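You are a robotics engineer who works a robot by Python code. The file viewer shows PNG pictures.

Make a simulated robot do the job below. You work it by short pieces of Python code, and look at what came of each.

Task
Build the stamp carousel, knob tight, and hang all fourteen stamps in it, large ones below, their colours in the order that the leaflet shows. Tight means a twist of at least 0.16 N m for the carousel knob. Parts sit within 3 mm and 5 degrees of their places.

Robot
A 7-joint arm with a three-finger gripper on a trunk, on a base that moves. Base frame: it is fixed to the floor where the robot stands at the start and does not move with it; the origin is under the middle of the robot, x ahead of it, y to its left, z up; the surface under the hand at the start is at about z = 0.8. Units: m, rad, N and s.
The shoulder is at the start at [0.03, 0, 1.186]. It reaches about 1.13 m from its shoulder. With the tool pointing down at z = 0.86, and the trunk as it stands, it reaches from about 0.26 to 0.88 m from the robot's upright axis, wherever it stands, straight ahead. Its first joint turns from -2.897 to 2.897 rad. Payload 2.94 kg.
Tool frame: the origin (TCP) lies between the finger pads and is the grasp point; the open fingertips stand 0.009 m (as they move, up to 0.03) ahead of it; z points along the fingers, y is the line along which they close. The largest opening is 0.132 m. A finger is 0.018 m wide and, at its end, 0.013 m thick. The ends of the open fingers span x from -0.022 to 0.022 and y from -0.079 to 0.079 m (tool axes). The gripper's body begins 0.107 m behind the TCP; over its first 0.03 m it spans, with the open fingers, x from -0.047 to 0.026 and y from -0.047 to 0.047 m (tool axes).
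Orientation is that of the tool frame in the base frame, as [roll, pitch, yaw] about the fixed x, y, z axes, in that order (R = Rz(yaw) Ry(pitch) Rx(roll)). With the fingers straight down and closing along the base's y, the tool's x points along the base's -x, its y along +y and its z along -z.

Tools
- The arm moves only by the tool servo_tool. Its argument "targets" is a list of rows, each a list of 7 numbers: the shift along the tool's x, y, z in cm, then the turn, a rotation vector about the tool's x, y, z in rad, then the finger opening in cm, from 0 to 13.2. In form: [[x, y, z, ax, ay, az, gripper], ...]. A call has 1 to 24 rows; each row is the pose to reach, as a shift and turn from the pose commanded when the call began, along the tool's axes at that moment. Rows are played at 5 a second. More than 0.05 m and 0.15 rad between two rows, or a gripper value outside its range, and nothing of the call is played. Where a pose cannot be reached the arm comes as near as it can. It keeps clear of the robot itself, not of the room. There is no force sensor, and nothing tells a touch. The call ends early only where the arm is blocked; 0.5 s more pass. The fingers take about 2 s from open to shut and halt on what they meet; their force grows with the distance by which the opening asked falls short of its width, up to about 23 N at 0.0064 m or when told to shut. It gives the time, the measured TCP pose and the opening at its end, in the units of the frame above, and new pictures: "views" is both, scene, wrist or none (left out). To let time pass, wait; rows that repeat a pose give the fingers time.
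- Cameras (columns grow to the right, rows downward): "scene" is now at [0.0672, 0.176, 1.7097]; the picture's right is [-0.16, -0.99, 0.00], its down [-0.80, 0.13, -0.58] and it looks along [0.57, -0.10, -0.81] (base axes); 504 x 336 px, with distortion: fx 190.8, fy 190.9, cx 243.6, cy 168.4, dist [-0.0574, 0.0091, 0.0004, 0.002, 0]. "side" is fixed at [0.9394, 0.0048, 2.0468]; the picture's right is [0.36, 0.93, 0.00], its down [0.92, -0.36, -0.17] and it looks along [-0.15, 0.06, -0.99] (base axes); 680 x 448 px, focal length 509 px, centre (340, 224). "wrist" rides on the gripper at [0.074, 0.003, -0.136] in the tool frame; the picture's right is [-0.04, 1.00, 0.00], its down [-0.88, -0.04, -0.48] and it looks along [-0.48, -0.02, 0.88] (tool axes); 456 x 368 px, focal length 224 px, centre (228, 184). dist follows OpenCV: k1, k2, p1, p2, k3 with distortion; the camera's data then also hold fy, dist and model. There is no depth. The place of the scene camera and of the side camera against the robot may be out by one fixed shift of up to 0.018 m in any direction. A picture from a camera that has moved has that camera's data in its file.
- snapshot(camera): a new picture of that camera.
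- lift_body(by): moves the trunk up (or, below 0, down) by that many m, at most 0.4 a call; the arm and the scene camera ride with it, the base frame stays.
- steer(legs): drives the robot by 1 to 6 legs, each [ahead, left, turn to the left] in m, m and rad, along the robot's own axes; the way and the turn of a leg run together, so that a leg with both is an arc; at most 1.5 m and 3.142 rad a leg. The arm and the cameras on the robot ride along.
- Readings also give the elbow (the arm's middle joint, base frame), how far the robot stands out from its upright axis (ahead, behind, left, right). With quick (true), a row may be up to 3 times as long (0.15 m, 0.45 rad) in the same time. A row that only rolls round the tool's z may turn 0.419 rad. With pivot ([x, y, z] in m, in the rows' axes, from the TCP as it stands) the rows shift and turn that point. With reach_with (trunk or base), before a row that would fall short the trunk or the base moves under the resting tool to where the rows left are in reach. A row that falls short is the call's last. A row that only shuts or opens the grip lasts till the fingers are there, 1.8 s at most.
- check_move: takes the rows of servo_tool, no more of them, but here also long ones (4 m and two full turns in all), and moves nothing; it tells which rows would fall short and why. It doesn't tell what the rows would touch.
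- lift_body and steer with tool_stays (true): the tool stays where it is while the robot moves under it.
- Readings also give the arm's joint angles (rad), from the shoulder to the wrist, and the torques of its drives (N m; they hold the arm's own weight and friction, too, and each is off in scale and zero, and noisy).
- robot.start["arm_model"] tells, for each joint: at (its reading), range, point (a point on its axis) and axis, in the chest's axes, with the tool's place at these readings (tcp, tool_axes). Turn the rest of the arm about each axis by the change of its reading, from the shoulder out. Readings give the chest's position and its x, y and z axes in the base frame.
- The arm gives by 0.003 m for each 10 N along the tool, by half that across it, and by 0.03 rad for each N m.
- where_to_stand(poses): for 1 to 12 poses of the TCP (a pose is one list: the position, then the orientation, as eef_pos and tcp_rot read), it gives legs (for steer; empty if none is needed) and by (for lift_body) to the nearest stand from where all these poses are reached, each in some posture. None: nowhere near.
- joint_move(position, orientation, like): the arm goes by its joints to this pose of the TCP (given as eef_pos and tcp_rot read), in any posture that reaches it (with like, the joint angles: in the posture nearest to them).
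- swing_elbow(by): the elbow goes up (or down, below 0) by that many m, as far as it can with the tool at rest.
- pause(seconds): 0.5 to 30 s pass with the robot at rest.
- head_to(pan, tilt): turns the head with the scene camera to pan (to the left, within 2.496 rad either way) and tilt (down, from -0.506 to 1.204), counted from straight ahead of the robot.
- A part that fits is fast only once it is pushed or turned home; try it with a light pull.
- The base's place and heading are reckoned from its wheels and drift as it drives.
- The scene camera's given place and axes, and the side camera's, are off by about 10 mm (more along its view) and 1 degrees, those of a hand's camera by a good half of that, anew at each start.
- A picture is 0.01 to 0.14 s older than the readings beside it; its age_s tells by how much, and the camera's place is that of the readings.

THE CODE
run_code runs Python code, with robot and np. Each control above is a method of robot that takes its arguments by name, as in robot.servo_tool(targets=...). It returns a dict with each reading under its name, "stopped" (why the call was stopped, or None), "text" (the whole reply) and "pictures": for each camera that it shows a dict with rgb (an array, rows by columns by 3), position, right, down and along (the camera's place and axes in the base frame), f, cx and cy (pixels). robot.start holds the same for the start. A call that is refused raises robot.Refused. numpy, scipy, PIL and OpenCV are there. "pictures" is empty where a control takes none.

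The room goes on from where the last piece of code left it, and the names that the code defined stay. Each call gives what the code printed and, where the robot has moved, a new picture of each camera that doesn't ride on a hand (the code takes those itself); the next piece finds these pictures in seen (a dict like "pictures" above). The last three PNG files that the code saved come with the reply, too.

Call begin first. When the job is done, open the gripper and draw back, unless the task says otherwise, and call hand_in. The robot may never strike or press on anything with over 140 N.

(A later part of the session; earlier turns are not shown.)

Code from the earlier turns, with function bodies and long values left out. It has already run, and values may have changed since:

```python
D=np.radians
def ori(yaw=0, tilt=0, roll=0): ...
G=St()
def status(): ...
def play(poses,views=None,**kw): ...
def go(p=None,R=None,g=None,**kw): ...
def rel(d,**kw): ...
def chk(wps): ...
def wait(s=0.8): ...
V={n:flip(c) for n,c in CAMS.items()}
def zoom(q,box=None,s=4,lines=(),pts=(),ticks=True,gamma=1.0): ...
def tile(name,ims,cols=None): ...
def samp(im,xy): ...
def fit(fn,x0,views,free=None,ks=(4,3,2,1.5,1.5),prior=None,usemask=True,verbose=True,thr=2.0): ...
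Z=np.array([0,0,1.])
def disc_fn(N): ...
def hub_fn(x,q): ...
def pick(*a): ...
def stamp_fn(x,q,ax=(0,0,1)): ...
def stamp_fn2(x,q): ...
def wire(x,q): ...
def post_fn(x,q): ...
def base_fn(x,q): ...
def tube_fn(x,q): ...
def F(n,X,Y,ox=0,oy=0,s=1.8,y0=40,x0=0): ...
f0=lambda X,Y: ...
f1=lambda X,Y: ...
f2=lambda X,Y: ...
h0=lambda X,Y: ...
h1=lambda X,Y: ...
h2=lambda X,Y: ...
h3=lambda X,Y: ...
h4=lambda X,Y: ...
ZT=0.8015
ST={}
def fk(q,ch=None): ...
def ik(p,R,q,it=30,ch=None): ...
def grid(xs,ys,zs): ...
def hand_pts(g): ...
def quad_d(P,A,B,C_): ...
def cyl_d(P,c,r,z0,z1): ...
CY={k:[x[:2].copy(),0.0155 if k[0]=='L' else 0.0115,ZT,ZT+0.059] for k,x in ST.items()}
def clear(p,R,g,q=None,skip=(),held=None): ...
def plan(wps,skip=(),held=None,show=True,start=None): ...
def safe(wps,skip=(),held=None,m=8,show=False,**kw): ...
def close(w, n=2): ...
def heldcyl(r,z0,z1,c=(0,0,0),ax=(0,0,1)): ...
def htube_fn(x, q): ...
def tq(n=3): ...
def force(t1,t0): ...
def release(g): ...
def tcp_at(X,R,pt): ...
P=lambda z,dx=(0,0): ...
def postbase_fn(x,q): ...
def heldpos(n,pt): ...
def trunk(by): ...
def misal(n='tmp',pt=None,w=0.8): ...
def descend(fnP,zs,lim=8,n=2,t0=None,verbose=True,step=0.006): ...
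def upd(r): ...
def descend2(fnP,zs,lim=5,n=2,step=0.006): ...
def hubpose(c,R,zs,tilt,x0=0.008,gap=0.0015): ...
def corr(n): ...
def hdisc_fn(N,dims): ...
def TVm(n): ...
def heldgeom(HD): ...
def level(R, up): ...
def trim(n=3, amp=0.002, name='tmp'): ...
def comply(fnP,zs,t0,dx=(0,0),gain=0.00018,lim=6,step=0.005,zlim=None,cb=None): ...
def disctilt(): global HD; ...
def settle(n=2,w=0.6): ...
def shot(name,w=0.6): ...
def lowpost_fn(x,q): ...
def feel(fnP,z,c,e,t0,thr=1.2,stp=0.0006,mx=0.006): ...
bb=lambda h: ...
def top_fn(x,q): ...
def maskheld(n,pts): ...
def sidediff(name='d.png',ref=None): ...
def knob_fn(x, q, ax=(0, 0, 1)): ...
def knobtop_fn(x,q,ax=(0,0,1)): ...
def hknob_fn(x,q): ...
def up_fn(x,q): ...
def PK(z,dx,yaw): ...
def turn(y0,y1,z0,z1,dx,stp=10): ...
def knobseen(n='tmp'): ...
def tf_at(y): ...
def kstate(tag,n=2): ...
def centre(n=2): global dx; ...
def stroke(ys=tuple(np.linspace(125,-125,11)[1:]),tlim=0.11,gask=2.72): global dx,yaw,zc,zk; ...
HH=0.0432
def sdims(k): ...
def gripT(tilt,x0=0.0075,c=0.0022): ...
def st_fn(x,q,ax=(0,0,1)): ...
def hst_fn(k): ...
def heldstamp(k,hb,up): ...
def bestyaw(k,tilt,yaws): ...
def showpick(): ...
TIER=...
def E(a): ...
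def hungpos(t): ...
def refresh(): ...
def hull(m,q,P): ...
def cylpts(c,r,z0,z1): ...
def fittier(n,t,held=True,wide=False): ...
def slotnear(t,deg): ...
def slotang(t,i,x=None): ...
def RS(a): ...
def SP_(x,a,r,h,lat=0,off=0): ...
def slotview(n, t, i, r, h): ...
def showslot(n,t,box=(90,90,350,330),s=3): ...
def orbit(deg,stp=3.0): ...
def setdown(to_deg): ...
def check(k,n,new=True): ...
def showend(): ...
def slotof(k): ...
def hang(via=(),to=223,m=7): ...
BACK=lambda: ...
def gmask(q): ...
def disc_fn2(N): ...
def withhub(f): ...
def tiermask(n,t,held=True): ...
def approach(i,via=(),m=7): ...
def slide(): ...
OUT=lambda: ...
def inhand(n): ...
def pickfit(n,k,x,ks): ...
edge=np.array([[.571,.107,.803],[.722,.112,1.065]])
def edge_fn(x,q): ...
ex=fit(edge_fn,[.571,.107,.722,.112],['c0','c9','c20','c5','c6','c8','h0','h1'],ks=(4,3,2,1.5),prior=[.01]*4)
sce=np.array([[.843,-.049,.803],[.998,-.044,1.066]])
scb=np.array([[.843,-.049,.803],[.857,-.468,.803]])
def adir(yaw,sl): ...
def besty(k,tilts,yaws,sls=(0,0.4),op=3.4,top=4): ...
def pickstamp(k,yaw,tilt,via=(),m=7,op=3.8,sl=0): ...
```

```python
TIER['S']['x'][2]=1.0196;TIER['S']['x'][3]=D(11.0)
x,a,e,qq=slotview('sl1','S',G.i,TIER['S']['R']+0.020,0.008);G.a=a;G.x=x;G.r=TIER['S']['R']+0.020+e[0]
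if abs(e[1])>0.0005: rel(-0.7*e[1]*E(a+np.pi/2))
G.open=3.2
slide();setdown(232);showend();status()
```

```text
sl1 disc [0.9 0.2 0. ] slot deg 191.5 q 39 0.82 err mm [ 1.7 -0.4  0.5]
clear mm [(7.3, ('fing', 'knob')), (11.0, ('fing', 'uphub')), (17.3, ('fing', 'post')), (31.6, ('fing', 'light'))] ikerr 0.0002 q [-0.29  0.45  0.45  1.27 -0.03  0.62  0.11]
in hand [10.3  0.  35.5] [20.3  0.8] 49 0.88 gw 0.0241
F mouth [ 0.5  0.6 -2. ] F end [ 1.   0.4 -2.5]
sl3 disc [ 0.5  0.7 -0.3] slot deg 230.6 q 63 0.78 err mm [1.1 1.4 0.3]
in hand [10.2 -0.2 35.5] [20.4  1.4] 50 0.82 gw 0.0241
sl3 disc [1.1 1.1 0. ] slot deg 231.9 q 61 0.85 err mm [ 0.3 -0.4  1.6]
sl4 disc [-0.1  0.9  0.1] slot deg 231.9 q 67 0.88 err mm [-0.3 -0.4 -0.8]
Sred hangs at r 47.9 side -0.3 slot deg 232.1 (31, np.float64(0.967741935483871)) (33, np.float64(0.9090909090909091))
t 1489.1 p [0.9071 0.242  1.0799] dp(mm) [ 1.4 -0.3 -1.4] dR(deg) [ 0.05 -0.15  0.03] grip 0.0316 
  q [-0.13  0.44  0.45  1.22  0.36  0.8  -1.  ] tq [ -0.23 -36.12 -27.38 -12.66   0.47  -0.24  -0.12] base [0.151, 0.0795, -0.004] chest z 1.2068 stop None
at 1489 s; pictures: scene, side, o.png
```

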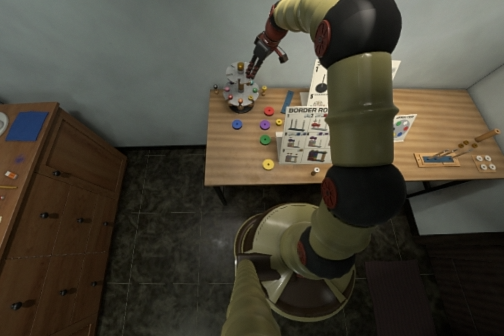

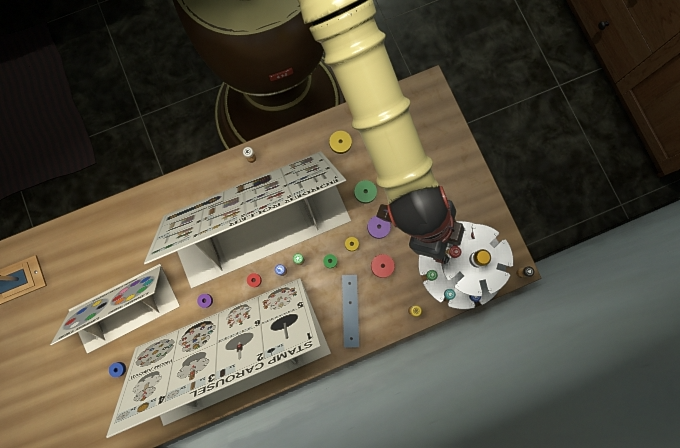

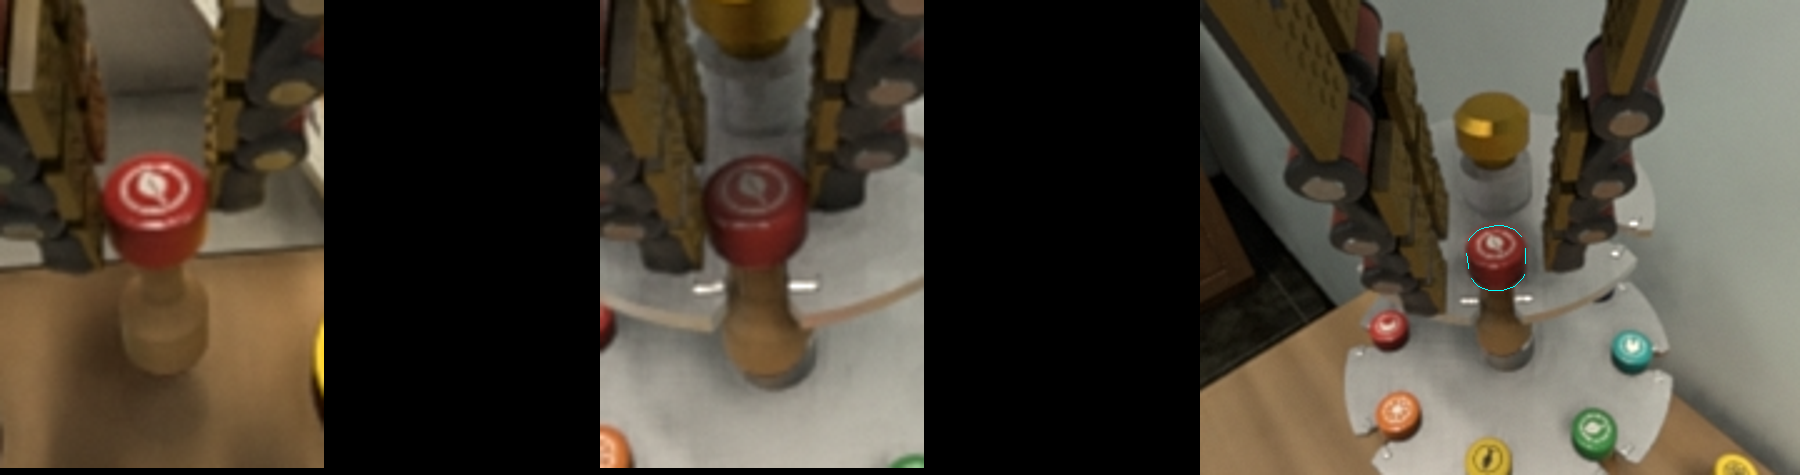

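```python
OUTS=lambda:[(G.p+E(G.a)*0.02+Z*0.05,None)]
R=ori(-80,20)
pickstamp('Sblue',-82,20,via=OUTS()+[([0.84,0.15,1.17],ori(-20,15),3.4),([0.82,-0.03,1.14],ori(-82,20)),([0.82,-0.05,1.0],None)],op=3.4,sl=0.3,m=10)
showpick();status()
```

```text
clear mm [(26.2, ('body', 'BR')), (31.7, ('wrist', 'BR')), (32.1, ('fing', 'BR')), (35.8, ('fing', 'Sgreen')), (36.2, ('fing', 'hSred'))] ikerr 0.0002 q [ 0.09  0.49  0.62  1.33 -0.55  0.69  1.76]
Sblue at [ 0.8172 -0.0864] moved mm [ 1.3 -1.3] 44 0.89 44 0.89 corr [-2.5 -1.2  3.4]
in tool err mm [ 0.6 -0.8  0.4]
in tool err mm [0.  0.1 0.2]
in hand [10.   0.  35.9] [19.4  0. ] 52 0.88 gw 0.0241
t 1510.8 p [ 0.8146 -0.0799  0.9011] dp(mm) [ 1.7 -0.2 -3.5] dR(deg) [ 0.22 -0.33  0.39] grip 0.0241 
  q [ 0.11  0.5   0.66  1.31 -0.57  0.65  1.77] tq [ -0.2  -35.67 -25.47  -9.78  -0.62   0.21  -0.13] base [0.151, 0.0795, -0.004] chest z 1.2083 stop None
at 1511 s; pictures: scene, side, o.png
```

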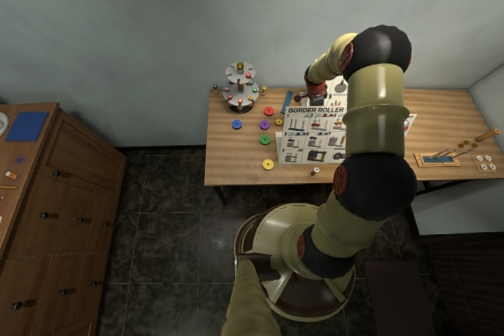

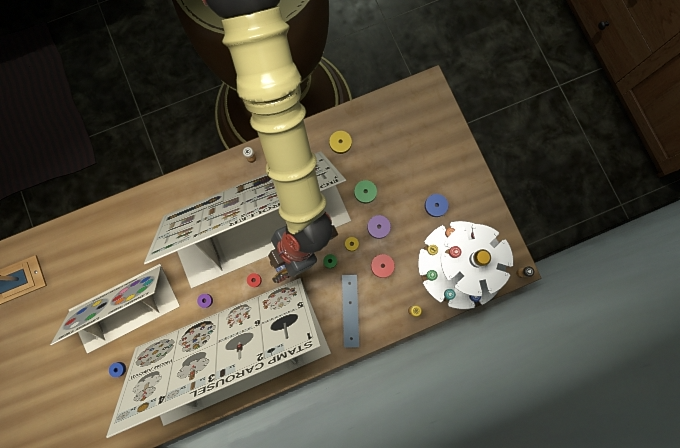

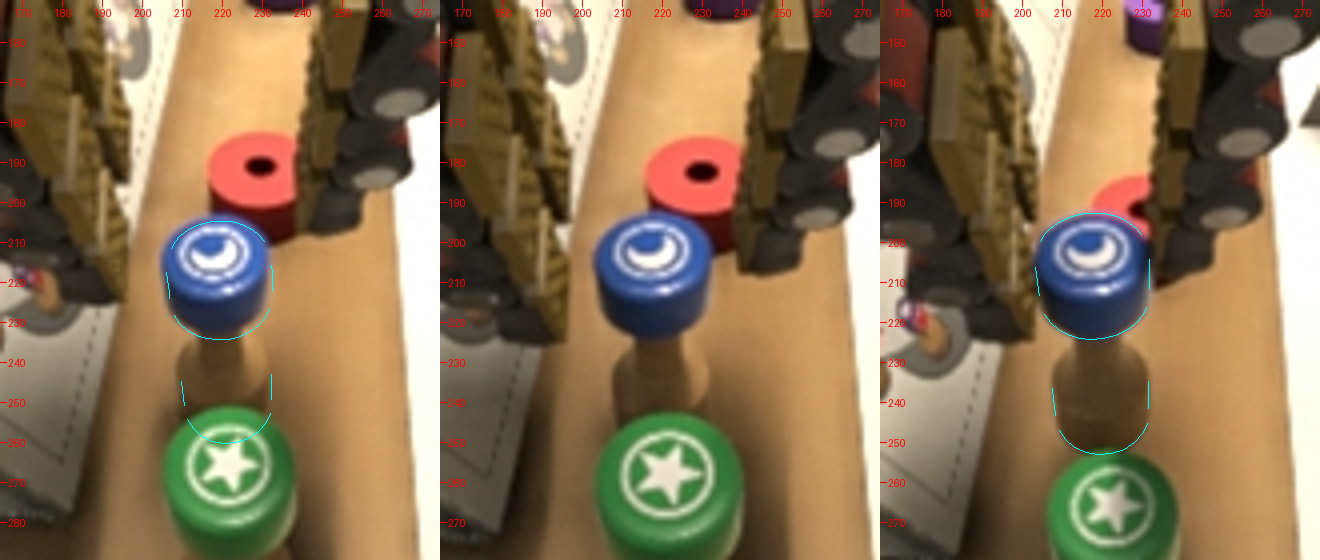

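```python
hang(via=[(G.p+[0.004,0,0.08],None),([0.825,-0.05,1.17],None),([0.82,0.2,1.18],ori(-30,20)),([0.81,0.31,1.14],ori(-8,20))],to=232);status()
```

```text
clear mm [(15.3, ('held', 'updisc')), (21.2, ('fing', 'updisc')), (23.4, ('held', 'Sgreen')), (25.4, ('body', 'BR')), (29.4, ('wrist', 'BR'))] ikerr 0.0002 q [-0.41  0.37  0.5   1.34 -0.29  0.66  0.75]
sl0 disc [1.8 0.6 0. ] slot deg 171.8 q 41 0.88 err mm [ 0.1 -0.7  0. ]
in hand [ 9.9  0.  35.9] [19.6 -0. ] 53 0.92 gw 0.0241
sl1 disc [1.6 0.  0. ] slot deg 171.1 q 39 0.77 err mm [0.7 0.9 0.5]
sl1 disc [ 1.9  0.9 -0. ] slot deg 172.0 q 40 0.82 err mm [ 0.2 -0.6 -0.7]
clear mm [(7.1, ('fing', 'knob')), (9.3, ('fing', 'uphub')), (11.6, ('fing', 'hSred')), (17.1, ('fing', 'post'))] ikerr 0.0 q [-0.36  0.48  0.46  1.21 -0.25  0.71  0.67]
in hand [10.1  0.1 35.9] [19.7  0.1] 50 0.94 gw 0.0241
F mouth [ 0.4  0.3 -1.1] F end [ 0.7  0.2 -1.9]
sl3 disc [ 0.3 -0.9 -0.1] slot deg 230.3 q 47 0.87 err mm [-1.3  1.9 -0.7]
in hand [10.  -0.1 35.9] [19.7  0.3] 51 0.9 gw 0.0241
sl3 disc [-0.2 -0.1 -0.1] slot deg 232.3 q 45 0.76 err mm [-0.1 -0.7  1. ]
sl4 disc [-0.5  0.9  0. ] slot deg 231.1 q 51 0.92 err mm [ 2.   1.9 -1.3]
Sblue hangs at r 50.7 side -1.1 slot deg 232.6 (29, np.float64(1.0)) (35, np.float64(0.9428571428571428))
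t 1546.9 p [0.9043 0.2416 1.0808] dp(mm) [ 0.6  1.  -0.1] dR(deg) [0.48 0.08 0.18] grip 0.0316 
  q [-0.13  0.44  0.46  1.22  0.35  0.8  -0.99] tq [  0.02 -36.1  -27.42 -12.64   0.46  -0.31  -0.13] base [0.151, 0.0795, -0.004] chest z 1.2075 stop None
at 1547 s; pictures: scene, side, o.png
```

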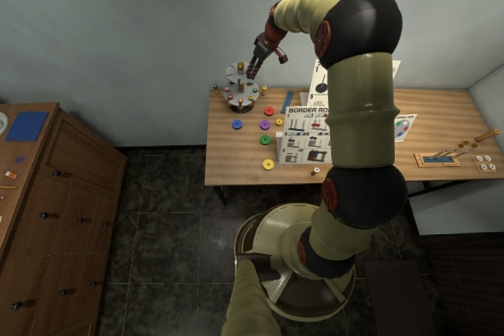

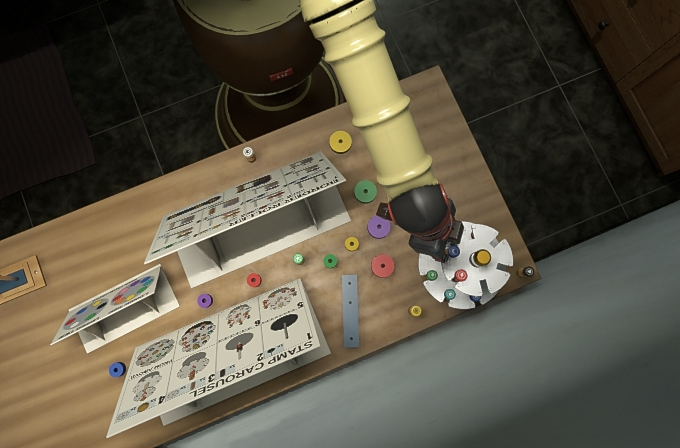

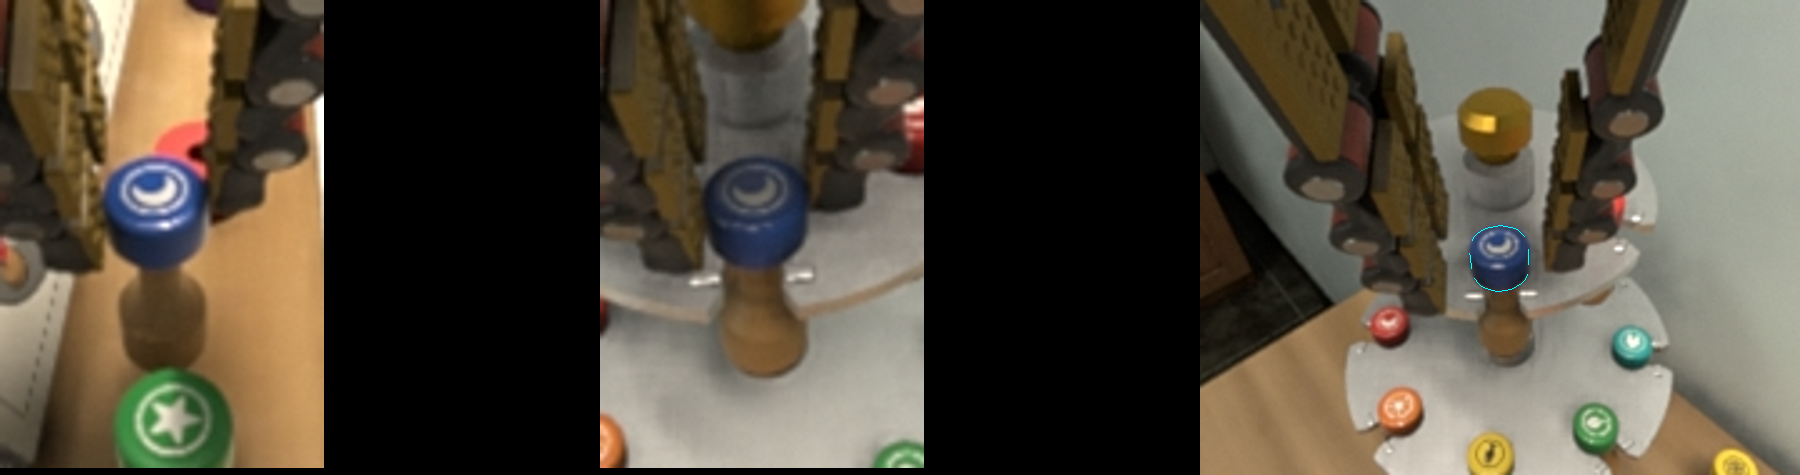

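```python
def finish_down(h):
    t=G.k[0];T_=TIER[t]
    for it in range(7):
        x,a,e,qq=slotview('sl4',t,G.i,T_['r'],h)
        if qq[0]<25 or qq[1]<0.6 or np.abs(e).max()>0.005: raise RuntimeError('slot fit')
        ok=abs(e[0])<0.0009 and abs(e[1])<0.0013
        if h<0.001 and ok and e[2]<0.001: break
        h1=0.003 if (h>0.004 or (not ok and it<3)) else 0.0008
        rel(-0.7*(e[0]*E(a)+e[1]*E(a+np.pi/2))+Z*(h1-h-e[2]*0.7),step=0.002);h=h1
    G.x=x;G.a=a
    release(G.open)
    T_['hung'][G.k]=G.i;G.H=None;refresh()
    rel(Z*0.012+E(a)*0.004,step=0.004);rel(Z*0.012+E(a)*0.025,step=0.01)
    return check(G.k,'ck')
def setdown(to_deg):
    t=G.k[0];T_=TIER[t];a0=slotang(t,G.i);d=to_deg-np.degrees(G.a)
    if abs(d)>0.5:
        orbit(d);T_['x'][3]+=G.a-np.sign(d)*0.0013/T_['r']-a0;refresh()
    shot('sl3');inhand('sl3');return finish_down(0.008)
def regrip(k,n='ck'):
    # hand stands just outside and above stamp k, as after a set-down
    t=k[0];T_=TIER[t];y=check(k,n,new=False);R=G.R.copy();hb=gripT(G.tilt)
    pg=tcp_at([*y[:2],y[2]+HH+0.0006],R,hb)+corr(n)
    go(pg+Z*0.012,step=0.008);shot('tmp');y=check(k,'tmp',new=False)
    go(tcp_at([*y[:2],y[2]+HH+0.0006],R,hb)+corr('tmp'),step=0.004);shot('tmp');y=check(k,'tmp',new=False)
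    tp,tR=V['tmp']['tcp2'];h0=tR.T@(np.array([*y[:2],y[2]+HH])-tp);print('in tool err',((h0-hb)*1e3).round(1))
    if abs(h0[1])>0.0008: rel(tR@[0,h0[1]*0.8,0])
    play([(G.p,G.R,2.7),(G.p,G.R,2.2),(G.p,G.R,1.75),(G.p,G.R,1.75)]);wait(0.5)
    G.i=T_['hung'].pop(k);CY.pop('h'+k,None);G.k=k;G.hs=np.array([h0[0],0,h0[2],D(G.tilt),0])
    rel(Z*0.003,step=0.002);shot('tmp');inhand('tmp')
regrip('Sblue');finish_down(0.003);showend()
```

```text
Sblue hangs at r 50.6 side -1.1 slot deg 232.7 (29, np.float64(1.0)) (35, np.float64(0.9142857142857143))
Sblue hangs at r 50.9 side -0.9 slot deg 232.4 (36, np.float64(1.0)) (48, np.float64(0.9166666666666666))
Sblue hangs at r 50.9 side -1.0 slot deg 232.6 (36, np.float64(1.0)) (41, np.float64(0.9512195121951219))
in tool err [-0.3 -0.2  1.1]
in hand [10.2 -0.2 36.8] [23.4  1.9] 52 0.98 gw 0.024
sl4 disc [-0.6 -0.3 -0.9] slot deg 233.3 q 46 0.85 err mm [ 0.7 -1.  -0.1]
sl4 disc [0.9 2.  0.2] slot deg 233.2 q 49 0.92 err mm [ 3.  -0.1  0.3]
sl4 disc [ 0.2  1.7 -0.2] slot deg 231.7 q 53 0.91 err mm [ 0.8  1.1 -0.6]
sl4 disc [-0.3  1.4 -0.2] slot deg 233.2 q 52 0.92 err mm [ 0.9 -0.6 -0.3]
Sblue hangs at r 48.4 side -1.7 slot deg 233.4 (29, np.float64(1.0)) (38, np.float64(0.8947368421052632))
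at 1569 s; pictures: scene, side, o.png
```

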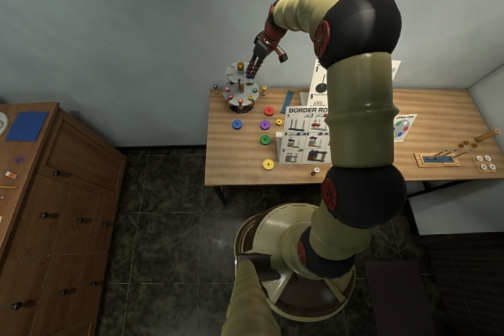

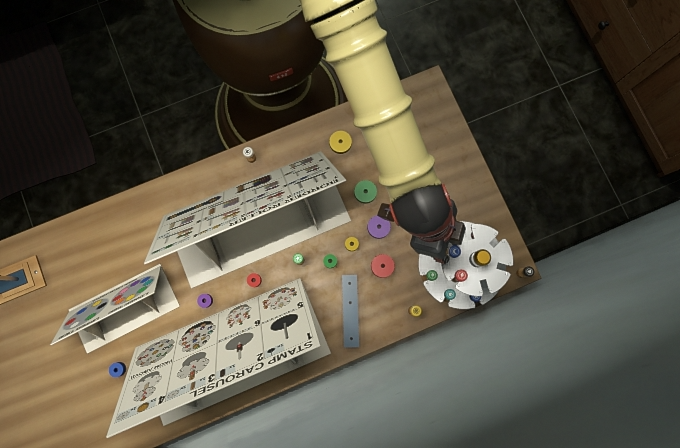

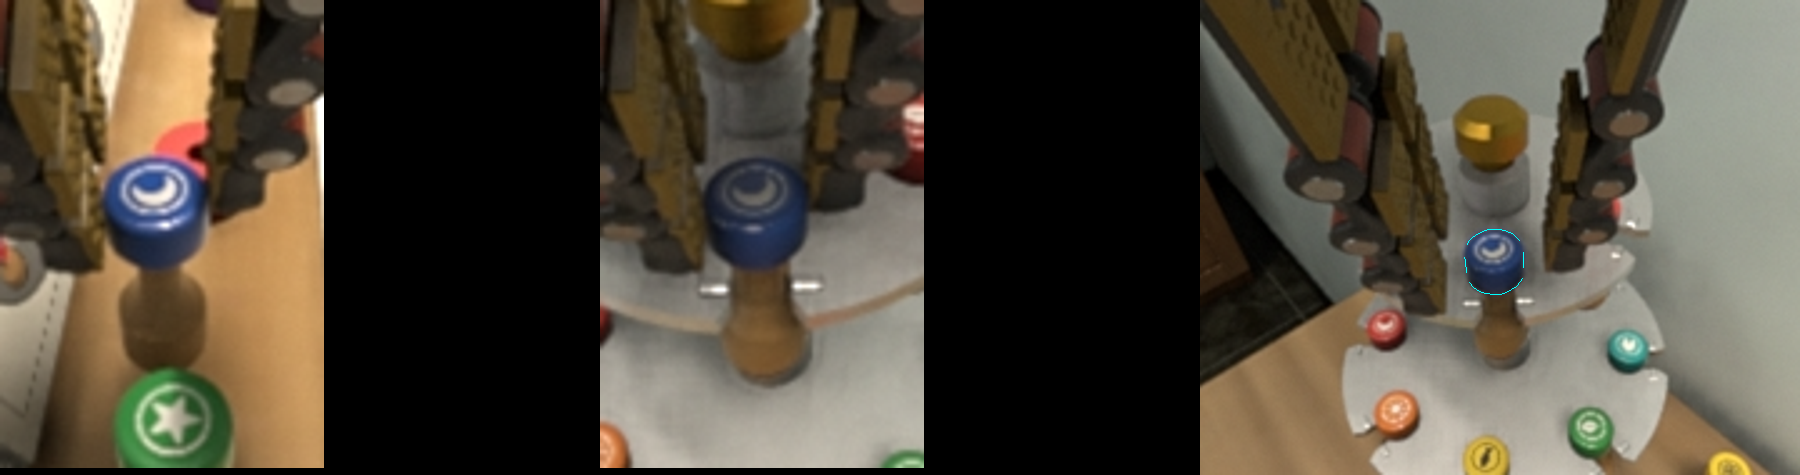

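```python
pickstamp('Syellow',80,25,via=OUTS()+[([0.93,0.15,1.12],ori(70,22),3.3),([1.0,0.12,1.04],ori(80,25))],op=3.3,sl=0.45,m=9)
showpick();status()
```

```text
clear mm [(13.8, ('cam', 'SC')), (19.0, ('body', 'wall')), (26.0, ('fing', 'wall')), (26.4, ('j6', 'wall')), (38.0, ('fing', 'hSblue'))] ikerr 0.0001 q [ 0.06  1.07  0.3   0.67  0.49  1.1  -1.68]
Syellow at [1.0146 0.1757] moved mm [-1.3  1.9] 50 0.92 52 0.81 corr [-0.1 -1.3  0.7]
in tool err mm [-0.3  0.4  0.4]
in hand [ 9.7  0.3 36.9] [25.3  0.1] 51 0.8 gw 0.0243
t 1583.9 p [1.0143 0.1637 0.9021] dp(mm) [ 2.   1.8 -1.1] dR(deg) [ 0.5  -0.    0.23] grip 0.0243 
  q [ 0.04  1.08  0.31  0.67  0.51  1.06 -1.69] tq [  0.11 -46.65 -29.01 -13.06   0.86   0.27  -0.15] base [0.151, 0.0795, -0.004] chest z 1.2081 stop None
at 1584 s; pictures: scene, side, o.png
```

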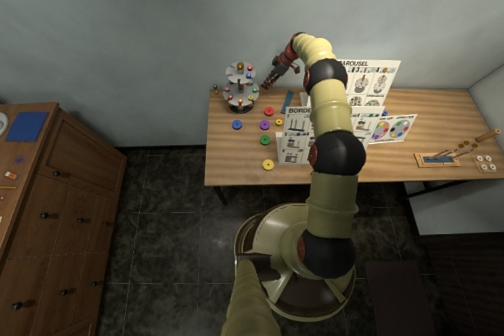

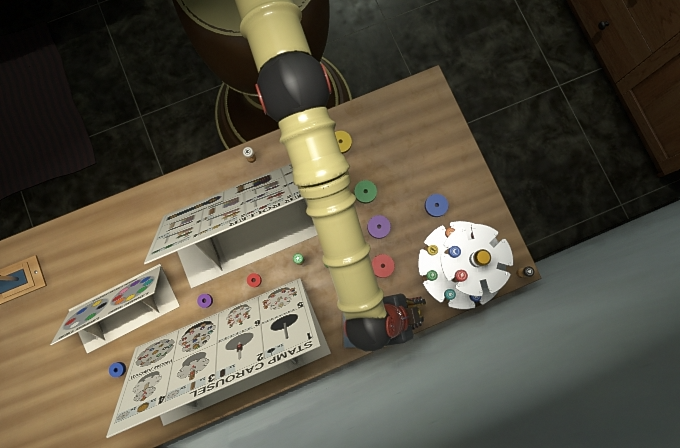

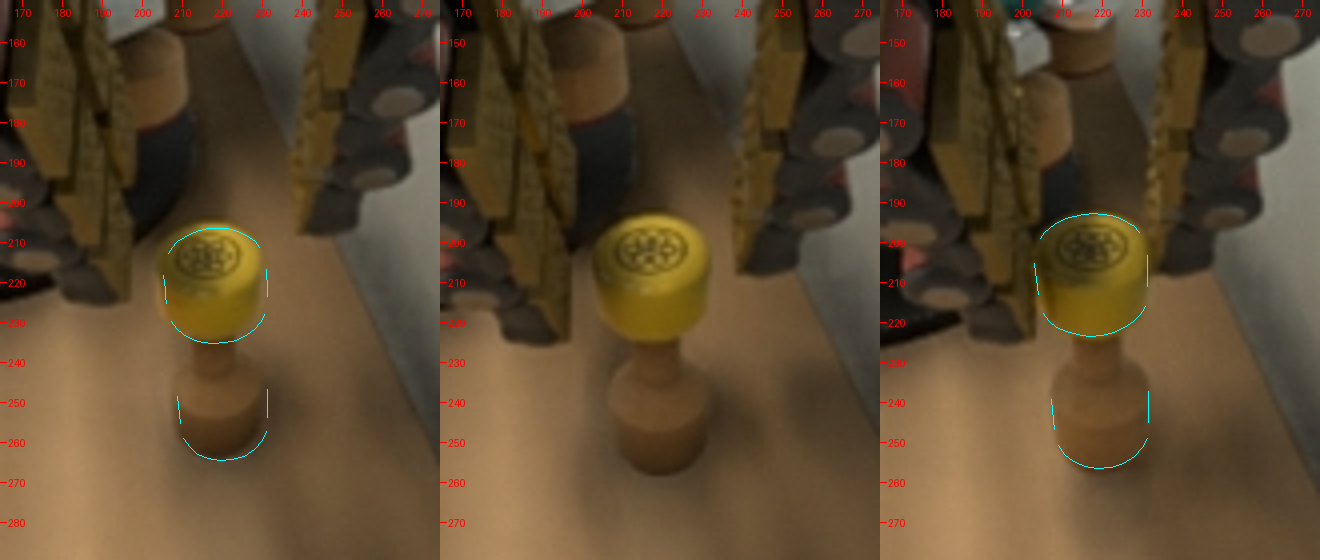

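```python
hang(via=[(G.p+[-0.012,-0.015,0.04],None),([0.96,0.14,1.06],None),([0.86,0.18,1.14],ori(40,25)),([0.81,0.31,1.14],ori(-8,25))],to=232);status()
```

```text
clear mm [(15.3, ('held', 'updisc')), (16.8, ('cam', 'SC')), (19.7, ('fing', 'lowdisc')), (21.8, ('body', 'wall')), (24.6, ('fing', 'updisc'))] ikerr 0.0002 q [-0.42  0.3   0.55  1.41 -0.44  0.53  0.88]
sl0 disc [2.  0.6 0. ] slot deg 172.8 q 39 0.97 err mm [1.  0.3 0.6]
in hand [10.4 -0.1 36.9] [25.6 -0.4] 50 0.82 gw 0.0243
sl1 disc [ 2.5 -0.1  0. ] slot deg 172.4 q 36 0.92 err mm [ 0.4  0.8 -1.2]
sl1 disc [ 2.3 -0.   0. ] slot deg 173.2 q 38 0.89 err mm [ 0.  -1.6 -0.3]
sl1 disc [ 0.7 -1.3  0. ] slot deg 173.0 q 34 0.85 err mm [-0.7  0.5 -0.5]
clear mm [(8.9, ('fing', 'knob')), (14.2, ('fing', 'hSblue')), (14.2, ('fing', 'uphub')), (18.9, ('fing', 'post'))] ikerr 0.0 q [-0.38  0.41  0.5   1.28 -0.4   0.59  0.8 ]
in hand [10.4  0.1 36.9] [26.2  0.4] 48 0.92 gw 0.0243
F mouth [ 0.8  0.1 -1.7] F end [ 0.9 -0.1 -1.9]
in hand [10.3  0.1 36.9] [25.5  0.1] 49 0.86 gw 0.0243
sl4 disc [ 0.4  1.4 -0. ] slot deg 232.3 q 58 0.79 err mm [ 0.4  1.8 -0.3]
sl4 disc [-0.1 -0.6 -1.7] slot deg 233.0 q 51 0.67 err mm [-0.9 -0.9  1.6]
sl4 disc [ 1.1  0.2 -0.1] slot deg 234.1 q 47 0.91 err mm [ 0.6 -0.7 -1.2]
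Syellow hangs at r 49.9 side 1.5 slot deg 232.2 (36, np.float64(1.0)) (31, np.float64(0.9354838709677419))
t 1621.4 p [0.9043 0.2386 1.0805] dp(mm) [ 0.7  1.8 -1.3] dR(deg) [ 0.23 -0.08  0.05] grip 0.0317 
  q [-0.1   0.38  0.51  1.28  0.5   0.7  -1.14] tq [ -0.07 -34.59 -27.4  -12.73   0.57  -0.31  -0.11] base [0.151, 0.0795, -0.004] chest z 1.2075 stop None
at 1621 s; pictures: scene, side, o.png
```

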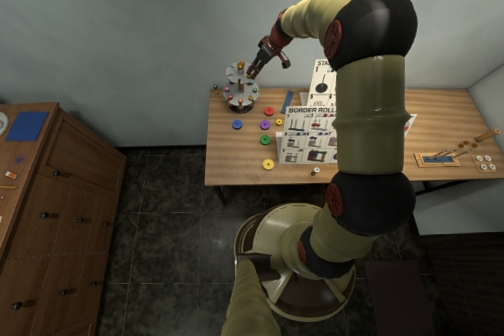

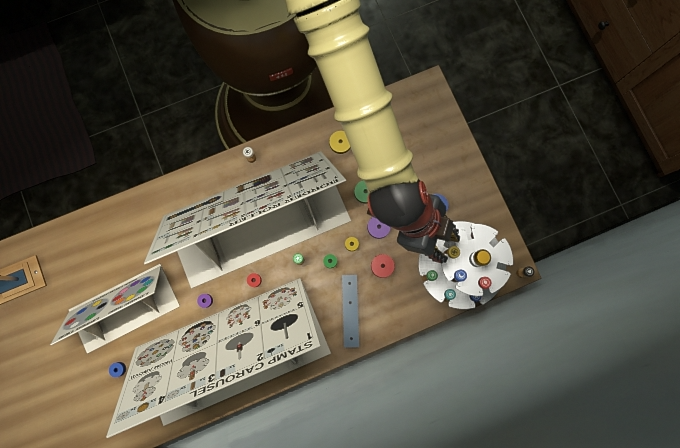

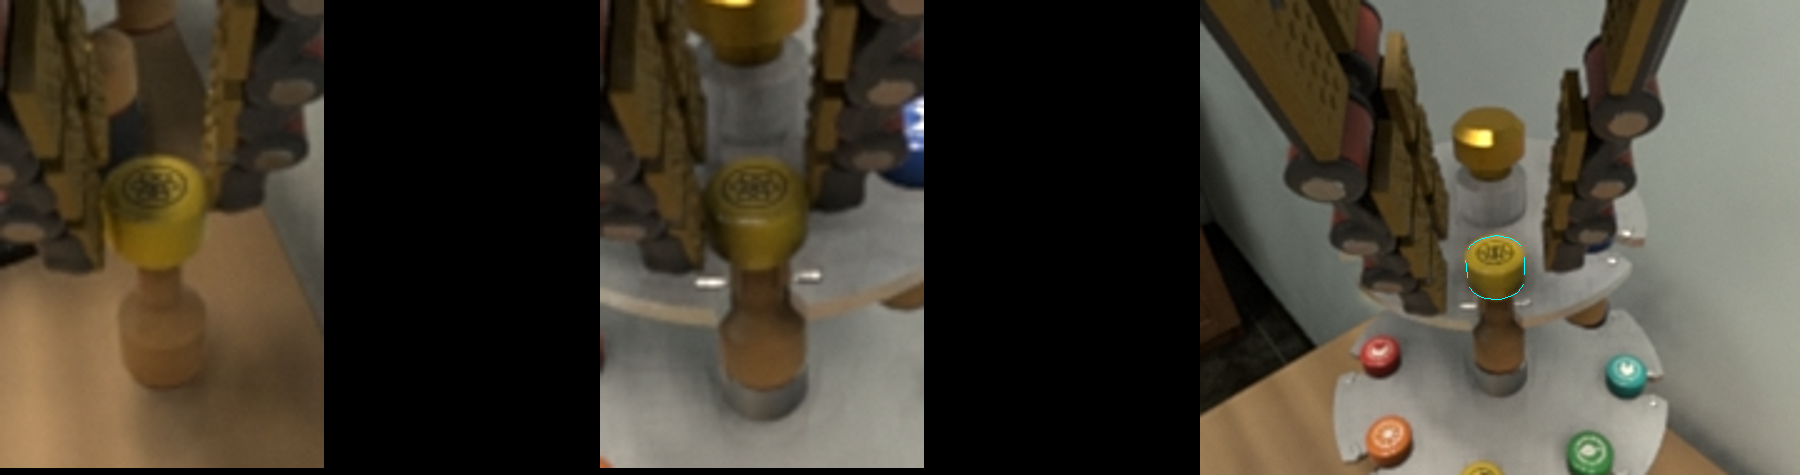

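```python
TIER['S']['r']=0.0478
regrip('Syellow');finish_down(0.003);showend()
```

```text
Syellow hangs at r 49.9 side -0.1 slot deg 234.1 (35, np.float64(1.0)) (29, np.float64(0.9655172413793104))
Syellow hangs at r 50.0 side -0.4 slot deg 233.8 (36, np.float64(0.9722222222222222)) (49, np.float64(0.9183673469387755))
Syellow hangs at r 50.1 side -0.2 slot deg 233.7 (36, np.float64(0.9444444444444444)) (44, np.float64(0.9318181818181818))
in tool err [ 0.9  0.6 -0.3]
in hand [11.8  0.  36.3] [27.8 -0.8] 48 0.81 gw 0.0238
sl4 disc [-0.5 -0.1 -2. ] slot deg 233.3 q 56 0.77 err mm [-0.2 -0.7  2.3]
sl4 disc [-0.1 -0.5 -2. ] slot deg 233.1 q 48 0.73 err mm [-0.6  0.1  1.1]
sl4 disc [-0.1 -0.5 -2.1] slot deg 233.3 q 49 0.78 err mm [-0.5 -0.1  1.2]
sl4 disc [-0.5  1.2  0.1] slot deg 232.3 q 48 0.96 err mm [ 2.4  1.2 -1.5]
sl4 disc [0.5 1.8 0.3] slot deg 232.3 q 53 0.91 err mm [ 1.7  0.7 -1.4]
sl4 disc [-0.2 -0.  -2.6] slot deg 233.2 q 53 0.66 err mm [-1.5 -0.8  1.3]
sl4 disc [-0.2  0.8 -0. ] slot deg 232.4 q 52 0.9 err mm [ 0.5  0.8 -1.4]
Syellow hangs at r 48.4 side 0.7 slot deg 230.8 (36, np.float64(1.0)) (32, np.float64(0.96875))
at 1649 s; pictures: scene, side, o.png
```

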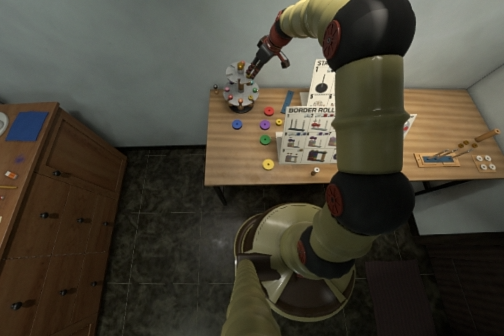

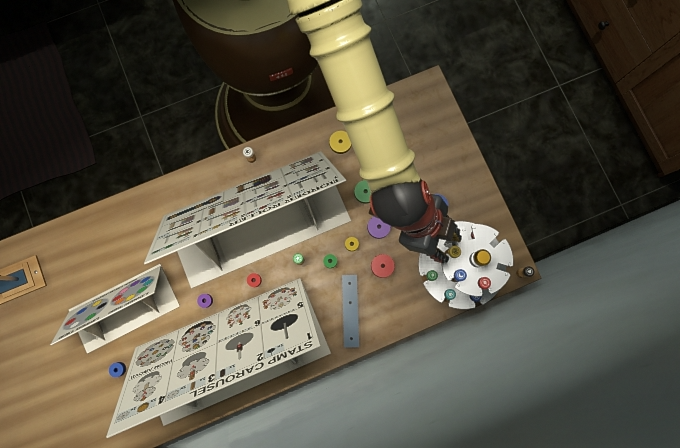

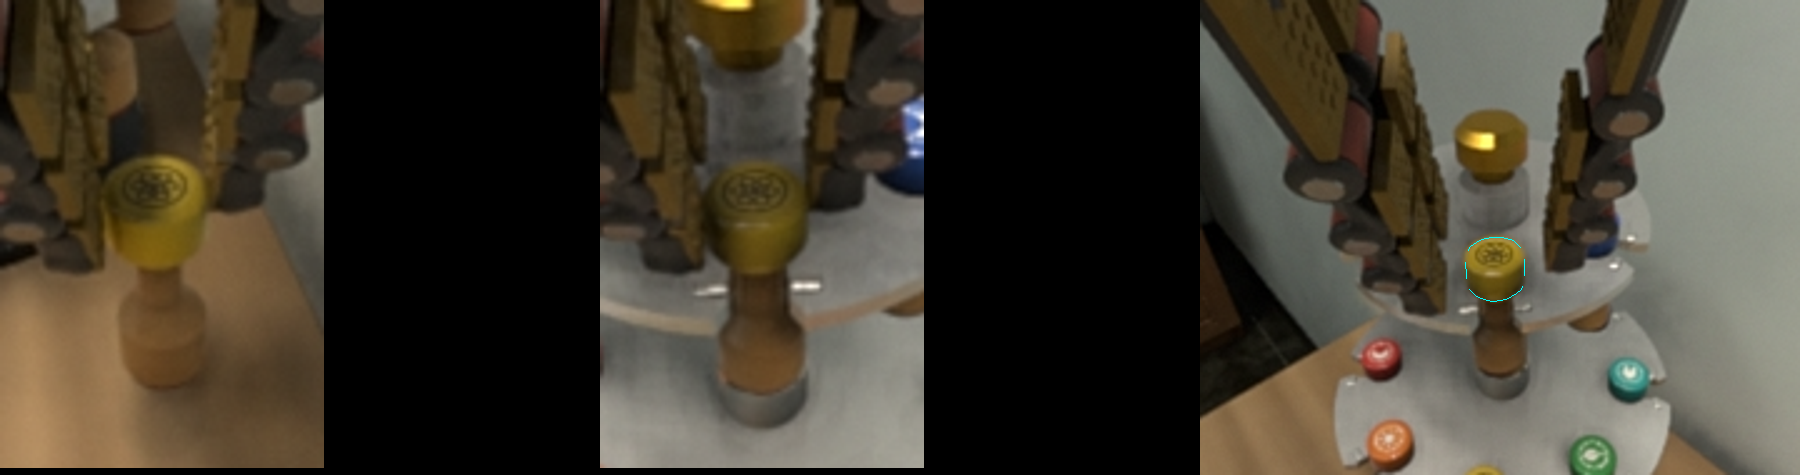

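```python
def fittier(n,t,held=True,wide=False):
    T_=TIER[t];tiermask(n,t,held);best=None
    for da in ((0,) if not wide else (0,-0.03,0.03,-0.07,0.07)):
        x0=T_['x'].copy();x0[3]+=da;x0[:2]+=[0.0007,0.0003]
        x=fit(T_['fn'],x0,[n],free=[0,1,3],ks=(3,2,1.5,1.5),prior=[.001,.001,1],verbose=False)
        sc_=fit.q[0]*fit.q[1]
        if best is None or sc_>best[0]: best=(sc_,x,fit.q)
    T_['x'][3]=best[1][3];return best[1],best[2]
R=ori(5,24);pg=tcp_at([*ST['Sblack'][:2],ZT+HH],R,gripT(24))
via=OUTS()+[([0.84,0.36,1.14],ori(10,22),3.3),([0.93,0.47,1.08],R)]
plan(via+[(pg+adir(5,0.3)*0.09,R),(pg,R)],skip=['Sblack','table']);chk([(w[0],w[1]) for w in via]+[(pg+adir(5,0.3)*0.09,R),(pg,R)])
pickstamp('Sblack',5,24,via=via,op=3.3,sl=0.3,m=9)
showpick();status()
```

```text
clear mm [(12.1, ('fing', 'wall')), (22.4, ('body', 'updisc')), (22.6, ('fing', 'lowdisc')), (25.4, ('wrist', 'updisc')), (27.4, ('fing', 'updisc'))] ikerr 0.0002 q [-0.46  1.17  0.25  0.65 -0.23  0.69  0.53]
every row is in reach
clear mm [(22.3, ('body', 'updisc')), (25.6, ('fing', 'wall')), (27.1, ('fing', 'updisc')), (27.8, ('fing', 'lowdisc')), (37.3, ('fing', 'hSyellow'))] ikerr 0.0002 q [-0.47  1.04  0.28  0.74 -0.24  0.69  0.53]
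Sblack at [1.0254 0.4541] moved mm [-0.3  0.8] 52 0.9 52 0.9 corr [-0.6 -2.8  1.1]
in tool err mm [ 0.8 -0.1  0.4]
in hand [11.4 -0.1 36.8] [23.9  0.1] 53 0.96 gw 0.024
t 1665.0 p [1.0159 0.4543 0.9041] dp(mm) [0.8 3.9 0.6] dR(deg) [ 0.25 -0.04  0.41] grip 0.024 
  q [-0.46  1.07  0.29  0.72 -0.23  0.67  0.52] tq [  0.01 -47.25 -29.63 -13.29  -0.31  -0.73  -0.13] base [0.151, 0.0795, -0.004] chest z 1.2076 stop None
at 1665 s; pictures: scene, side, o.png
```

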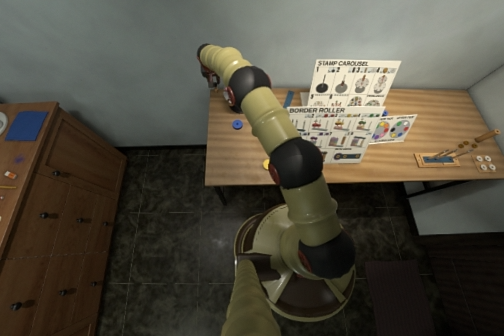

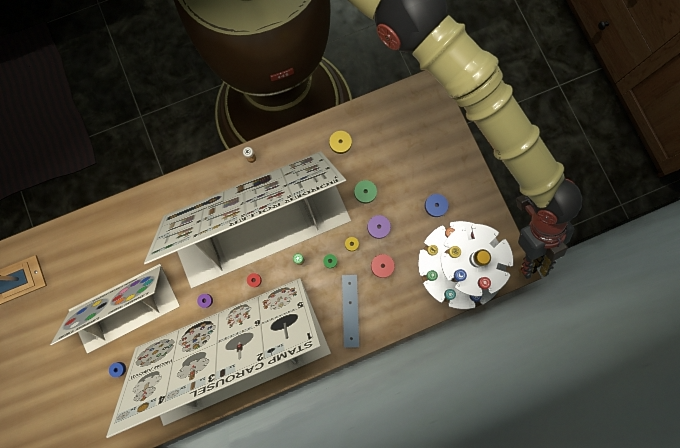

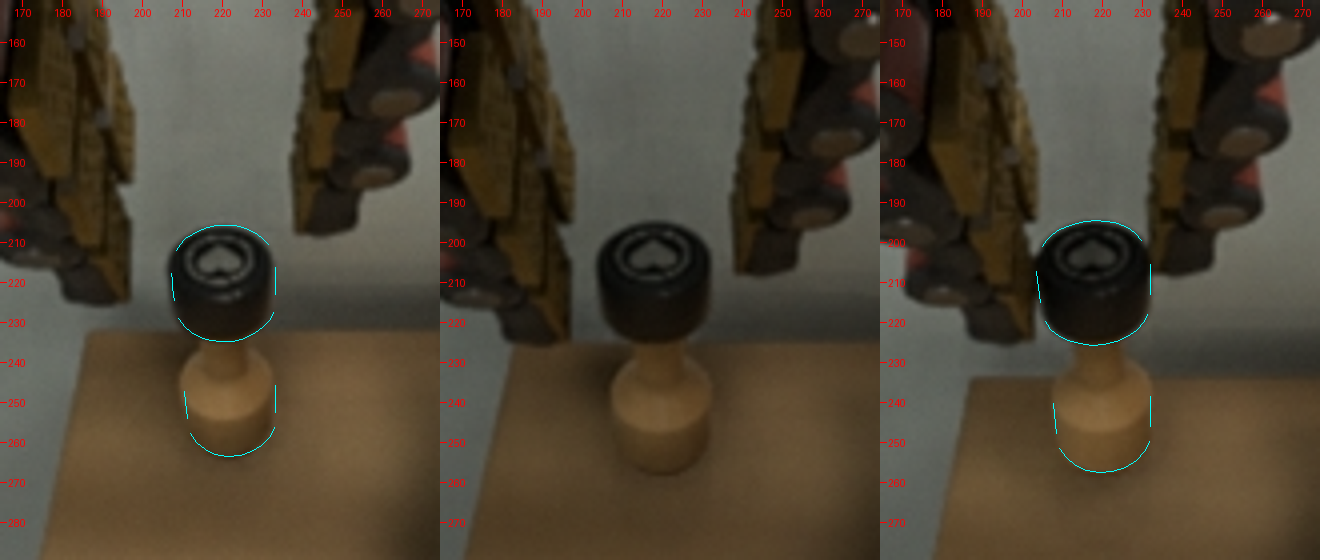

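```python
hang(via=[(G.p+[-0.02,0.01,0.05],None),([0.92,0.47,1.09],None),([0.82,0.39,1.13],ori(-5,24))],to=232);status()
```

```text
clear mm [(15.3, ('held', 'updisc')), (22.6, ('fing', 'wall')), (23.5, ('body', 'updisc')), (23.8, ('fing', 'updisc')), (32.2, ('fing', 'lowdisc'))] ikerr 0.0002 q [-0.42  0.32  0.54  1.38 -0.41  0.59  0.89]
sl0 disc [0.7 1.7 0. ] slot deg 172.4 q 38 0.92 err mm [-0.1 -2.1 -1.7]
in hand [11.3 -0.  36.8] [24.8  0.4] 48 0.96 gw 0.024
sl1 disc [1.9 0.4 0. ] slot deg 172.1 q 37 0.95 err mm [ 0.2 -0.2  0.1]
clear mm [(7.7, ('fing', 'knob')), (13.8, ('fing', 'hSyellow')), (14.6, ('fing', 'uphub')), (17.7, ('fing', 'post'))] ikerr 0.0 q [-0.38  0.42  0.5   1.27 -0.36  0.6   0.78]
in hand [11.5 -0.1 36.8] [25.4  0.5] 50 0.9 gw 0.024
F mouth [ 0.3 -0.3 -0.6] F end [ 0.9 -0.1 -1.9]
in hand [11.4 -0.1 36.8] [24.4  0.5] 47 0.94 gw 0.024
sl4 disc [1.1 1.  0. ] slot deg 229.7 q 53 0.85 err mm [1.  2.  0.3]
sl4 disc [1. 2. 0.] slot deg 229.7 q 51 0.9 err mm [0.2 0.6 1.1]
sl4 disc [-0.8 -1.2  0. ] slot deg 230.9 q 48 0.81 err mm [-3.  -1.1  0.4]
sl4 disc [-0.1  1.2  0. ] slot deg 231.2 q 48 0.96 err mm [ 2.5  0.5 -1.5]
sl4 disc [0.5 0.8 0. ] slot deg 231.3 q 47 0.98 err mm [ 1.2 -0.2  0.1]
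sl4 disc [0.5 0.6 0. ] slot deg 231.1 q 51 0.92 err mm [-0.4 -0.4 -0.2]
Sblack hangs at r 47.4 side -0.3 slot deg 231.0 (32, np.float64(0.96875)) (40, np.float64(0.925))
t 1701.2 p [0.9067 0.2429 1.0842] dp(mm) [2.7 1.4 0.1] dR(deg) [0.14 0.1  0.02] grip 0.0324 
  q [-0.11  0.39  0.5   1.25  0.47  0.74 -1.11] tq [ -0.03 -35.25 -27.53 -12.41   0.64  -0.28  -0.12] base [0.151, 0.0795, -0.004] chest z 1.207 stop None
at 1701 s; pictures: scene, side, o.png
```

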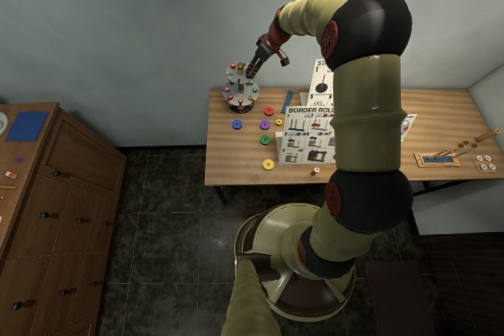

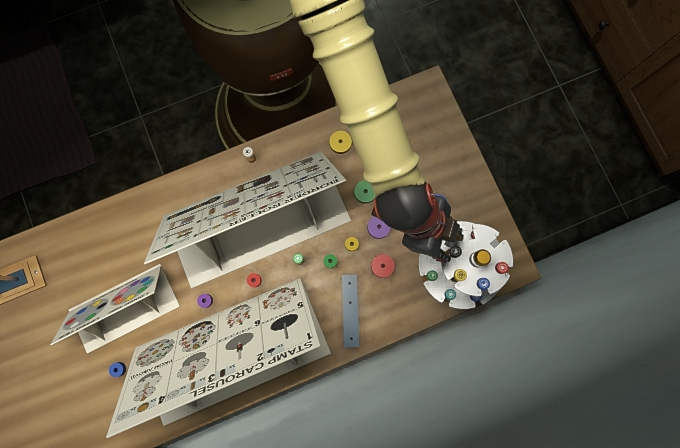

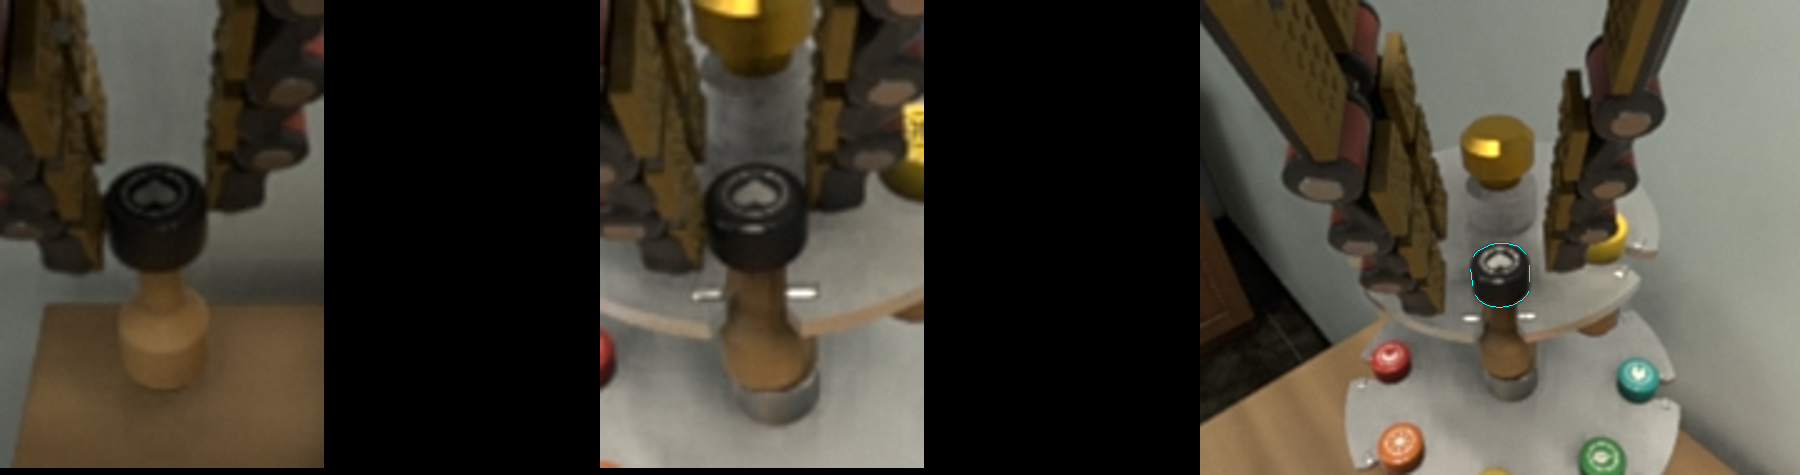

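```python
besty('Sgreen',(20,),(-100,-95,-90,-85))
pickstamp('Sgreen',-92,20,via=OUTS()+[([0.84,0.15,1.17],ori(-20,15),3.4),([0.82,0.0,1.14],ori(-92,20)),([0.815,0.0,1.0],None)],op=3.4,sl=0.3,m=10)
hang(via=[(G.p+[0.006,0,0.08],None),([0.82,0.0,1.17],None),([0.82,0.2,1.18],ori(-30,20)),([0.81,0.31,1.14],ori(-8,20))],to=235);status()
```

```text
Sgreen (28.6, 20, -90, 0.4, ('fing', 'SC'), (-0.6, 0.7, 2.0))
Sgreen (28.3, 20, -95, 0.4, ('fing', 'SC'), (-0.5, 0.7, 2.0))
Sgreen (27.9, 20, -90, 0, ('body', 'BR'), (-0.6, 0.7, 2.0))
Sgreen (27.9, 20, -95, 0, ('body', 'BR'), (-0.5, 0.7, 2.0))
clear mm [(29.3, ('body', 'BR')), (36.1, ('fing', 'BR')), (36.8, ('fing', 'Sgreen')), (37.1, ('wrist', 'BR')), (39.6, ('fing', 'hSblack'))] ikerr 0.0002 q [ 0.02  0.5   0.61  1.31 -0.5   0.78  1.96]
Sgreen at [ 0.8067 -0.0389] moved mm [-0.  -1.7] 48 0.9 49 0.98 corr [-2.6 -1.   3.1]
in tool err mm [ 1.9  0.7 -0.6]
in tool err mm [-1.1 -0.2  2.2]
in tool err mm [ 0.6  0.6 -2.1]
in hand [10.3  0.1 33.7] [20.1 -0.6] 53 0.91 gw 0.0243
clear mm [(15.3, ('held', 'updisc')), (19.2, ('fing', 'updisc')), (27.7, ('body', 'BR')), (33.3, ('wrist', 'BR')), (36.6, ('fing', 'BR'))] ikerr 0.0002 q [-0.42  0.38  0.5   1.33 -0.32  0.67  0.8 ]
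sl0 disc [ 0.9 -0.7  0. ] slot deg 170.4 q 41 0.88 err mm [ 1.5  0.5 -1. ]
in hand [10.2  0.1 33.7] [20.1 -0.5] 52 0.94 gw 0.0243
sl1 disc [1.4 0.2 0. ] slot deg 171.0 q 38 0.92 err mm [ 0.6 -1.4  0.7]
sl1 disc [ 1.4 -0.   0. ] slot deg 170.8 q 37 0.95 err mm [ 0.  -0.2  0.6]
clear mm [(4.4, ('fing', 'knob')), (6.8, ('fing', 'uphub')), (9.3, ('fing', 'hSblack')), (14.4, ('fing', 'post'))] ikerr 0.0 q [-0.37  0.49  0.45  1.2  -0.28  0.72  0.72]
in hand [10.5  0.2 33.7] [20.  -0.3] 53 0.94 gw 0.0243
F mouth [ 0.6  0.1 -1. ] F end [ 0.9 -0.  -1.8]
in hand [10.4 -0.  33.7] [19.8 -0. ] 46 0.89 gw 0.0243
sl4 disc [0.8 1.5 0. ] slot deg 235.5 q 56 0.82 err mm [ 0.9  1.9 -0.7]
sl4 disc [-0.9 -0.4  0. ] slot deg 234.8 q 43 0.86 err mm [-2.5  0.9  1.1]
sl4 disc [0.5 1.7 0. ] slot deg 235.1 q 51 0.9 err mm [2.7 0.6 0.3]
sl4 disc [0.6 1.5 0. ] slot deg 235.3 q 55 0.89 err mm [-0.1  0.4 -0.4]
sl4 disc [-0.2  1.5  0. ] slot deg 236.6 q 55 0.91 err mm [ 0.5 -1.3  0.7]
sl4 disc [-0.1  0.9  0. ] slot deg 236.4 q 55 0.85 err mm [-0.7 -1.2 -1.6]
Sgreen hangs at r 47.3 side -0.8 slot deg 234.5 (28, np.float64(0.8571428571428571)) (32, np.float64(0.875))
t 1766.4 p [0.9106 0.2413 1.0791] dp(mm) [ 0.3  1.5 -0.2] dR(deg) [ 0.15 -0.16  0.3 ] grip 0.0313 
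  q [-0.13  0.45  0.46  1.21  0.36  0.8  -1.06] tq [  0.28 -36.22 -27.73 -12.94   0.46  -0.27  -0.1 ] base [0.151, 0.0795, -0.004] chest z 1.2062 stop None
at 1766 s; pictures: scene, side, o.png
```

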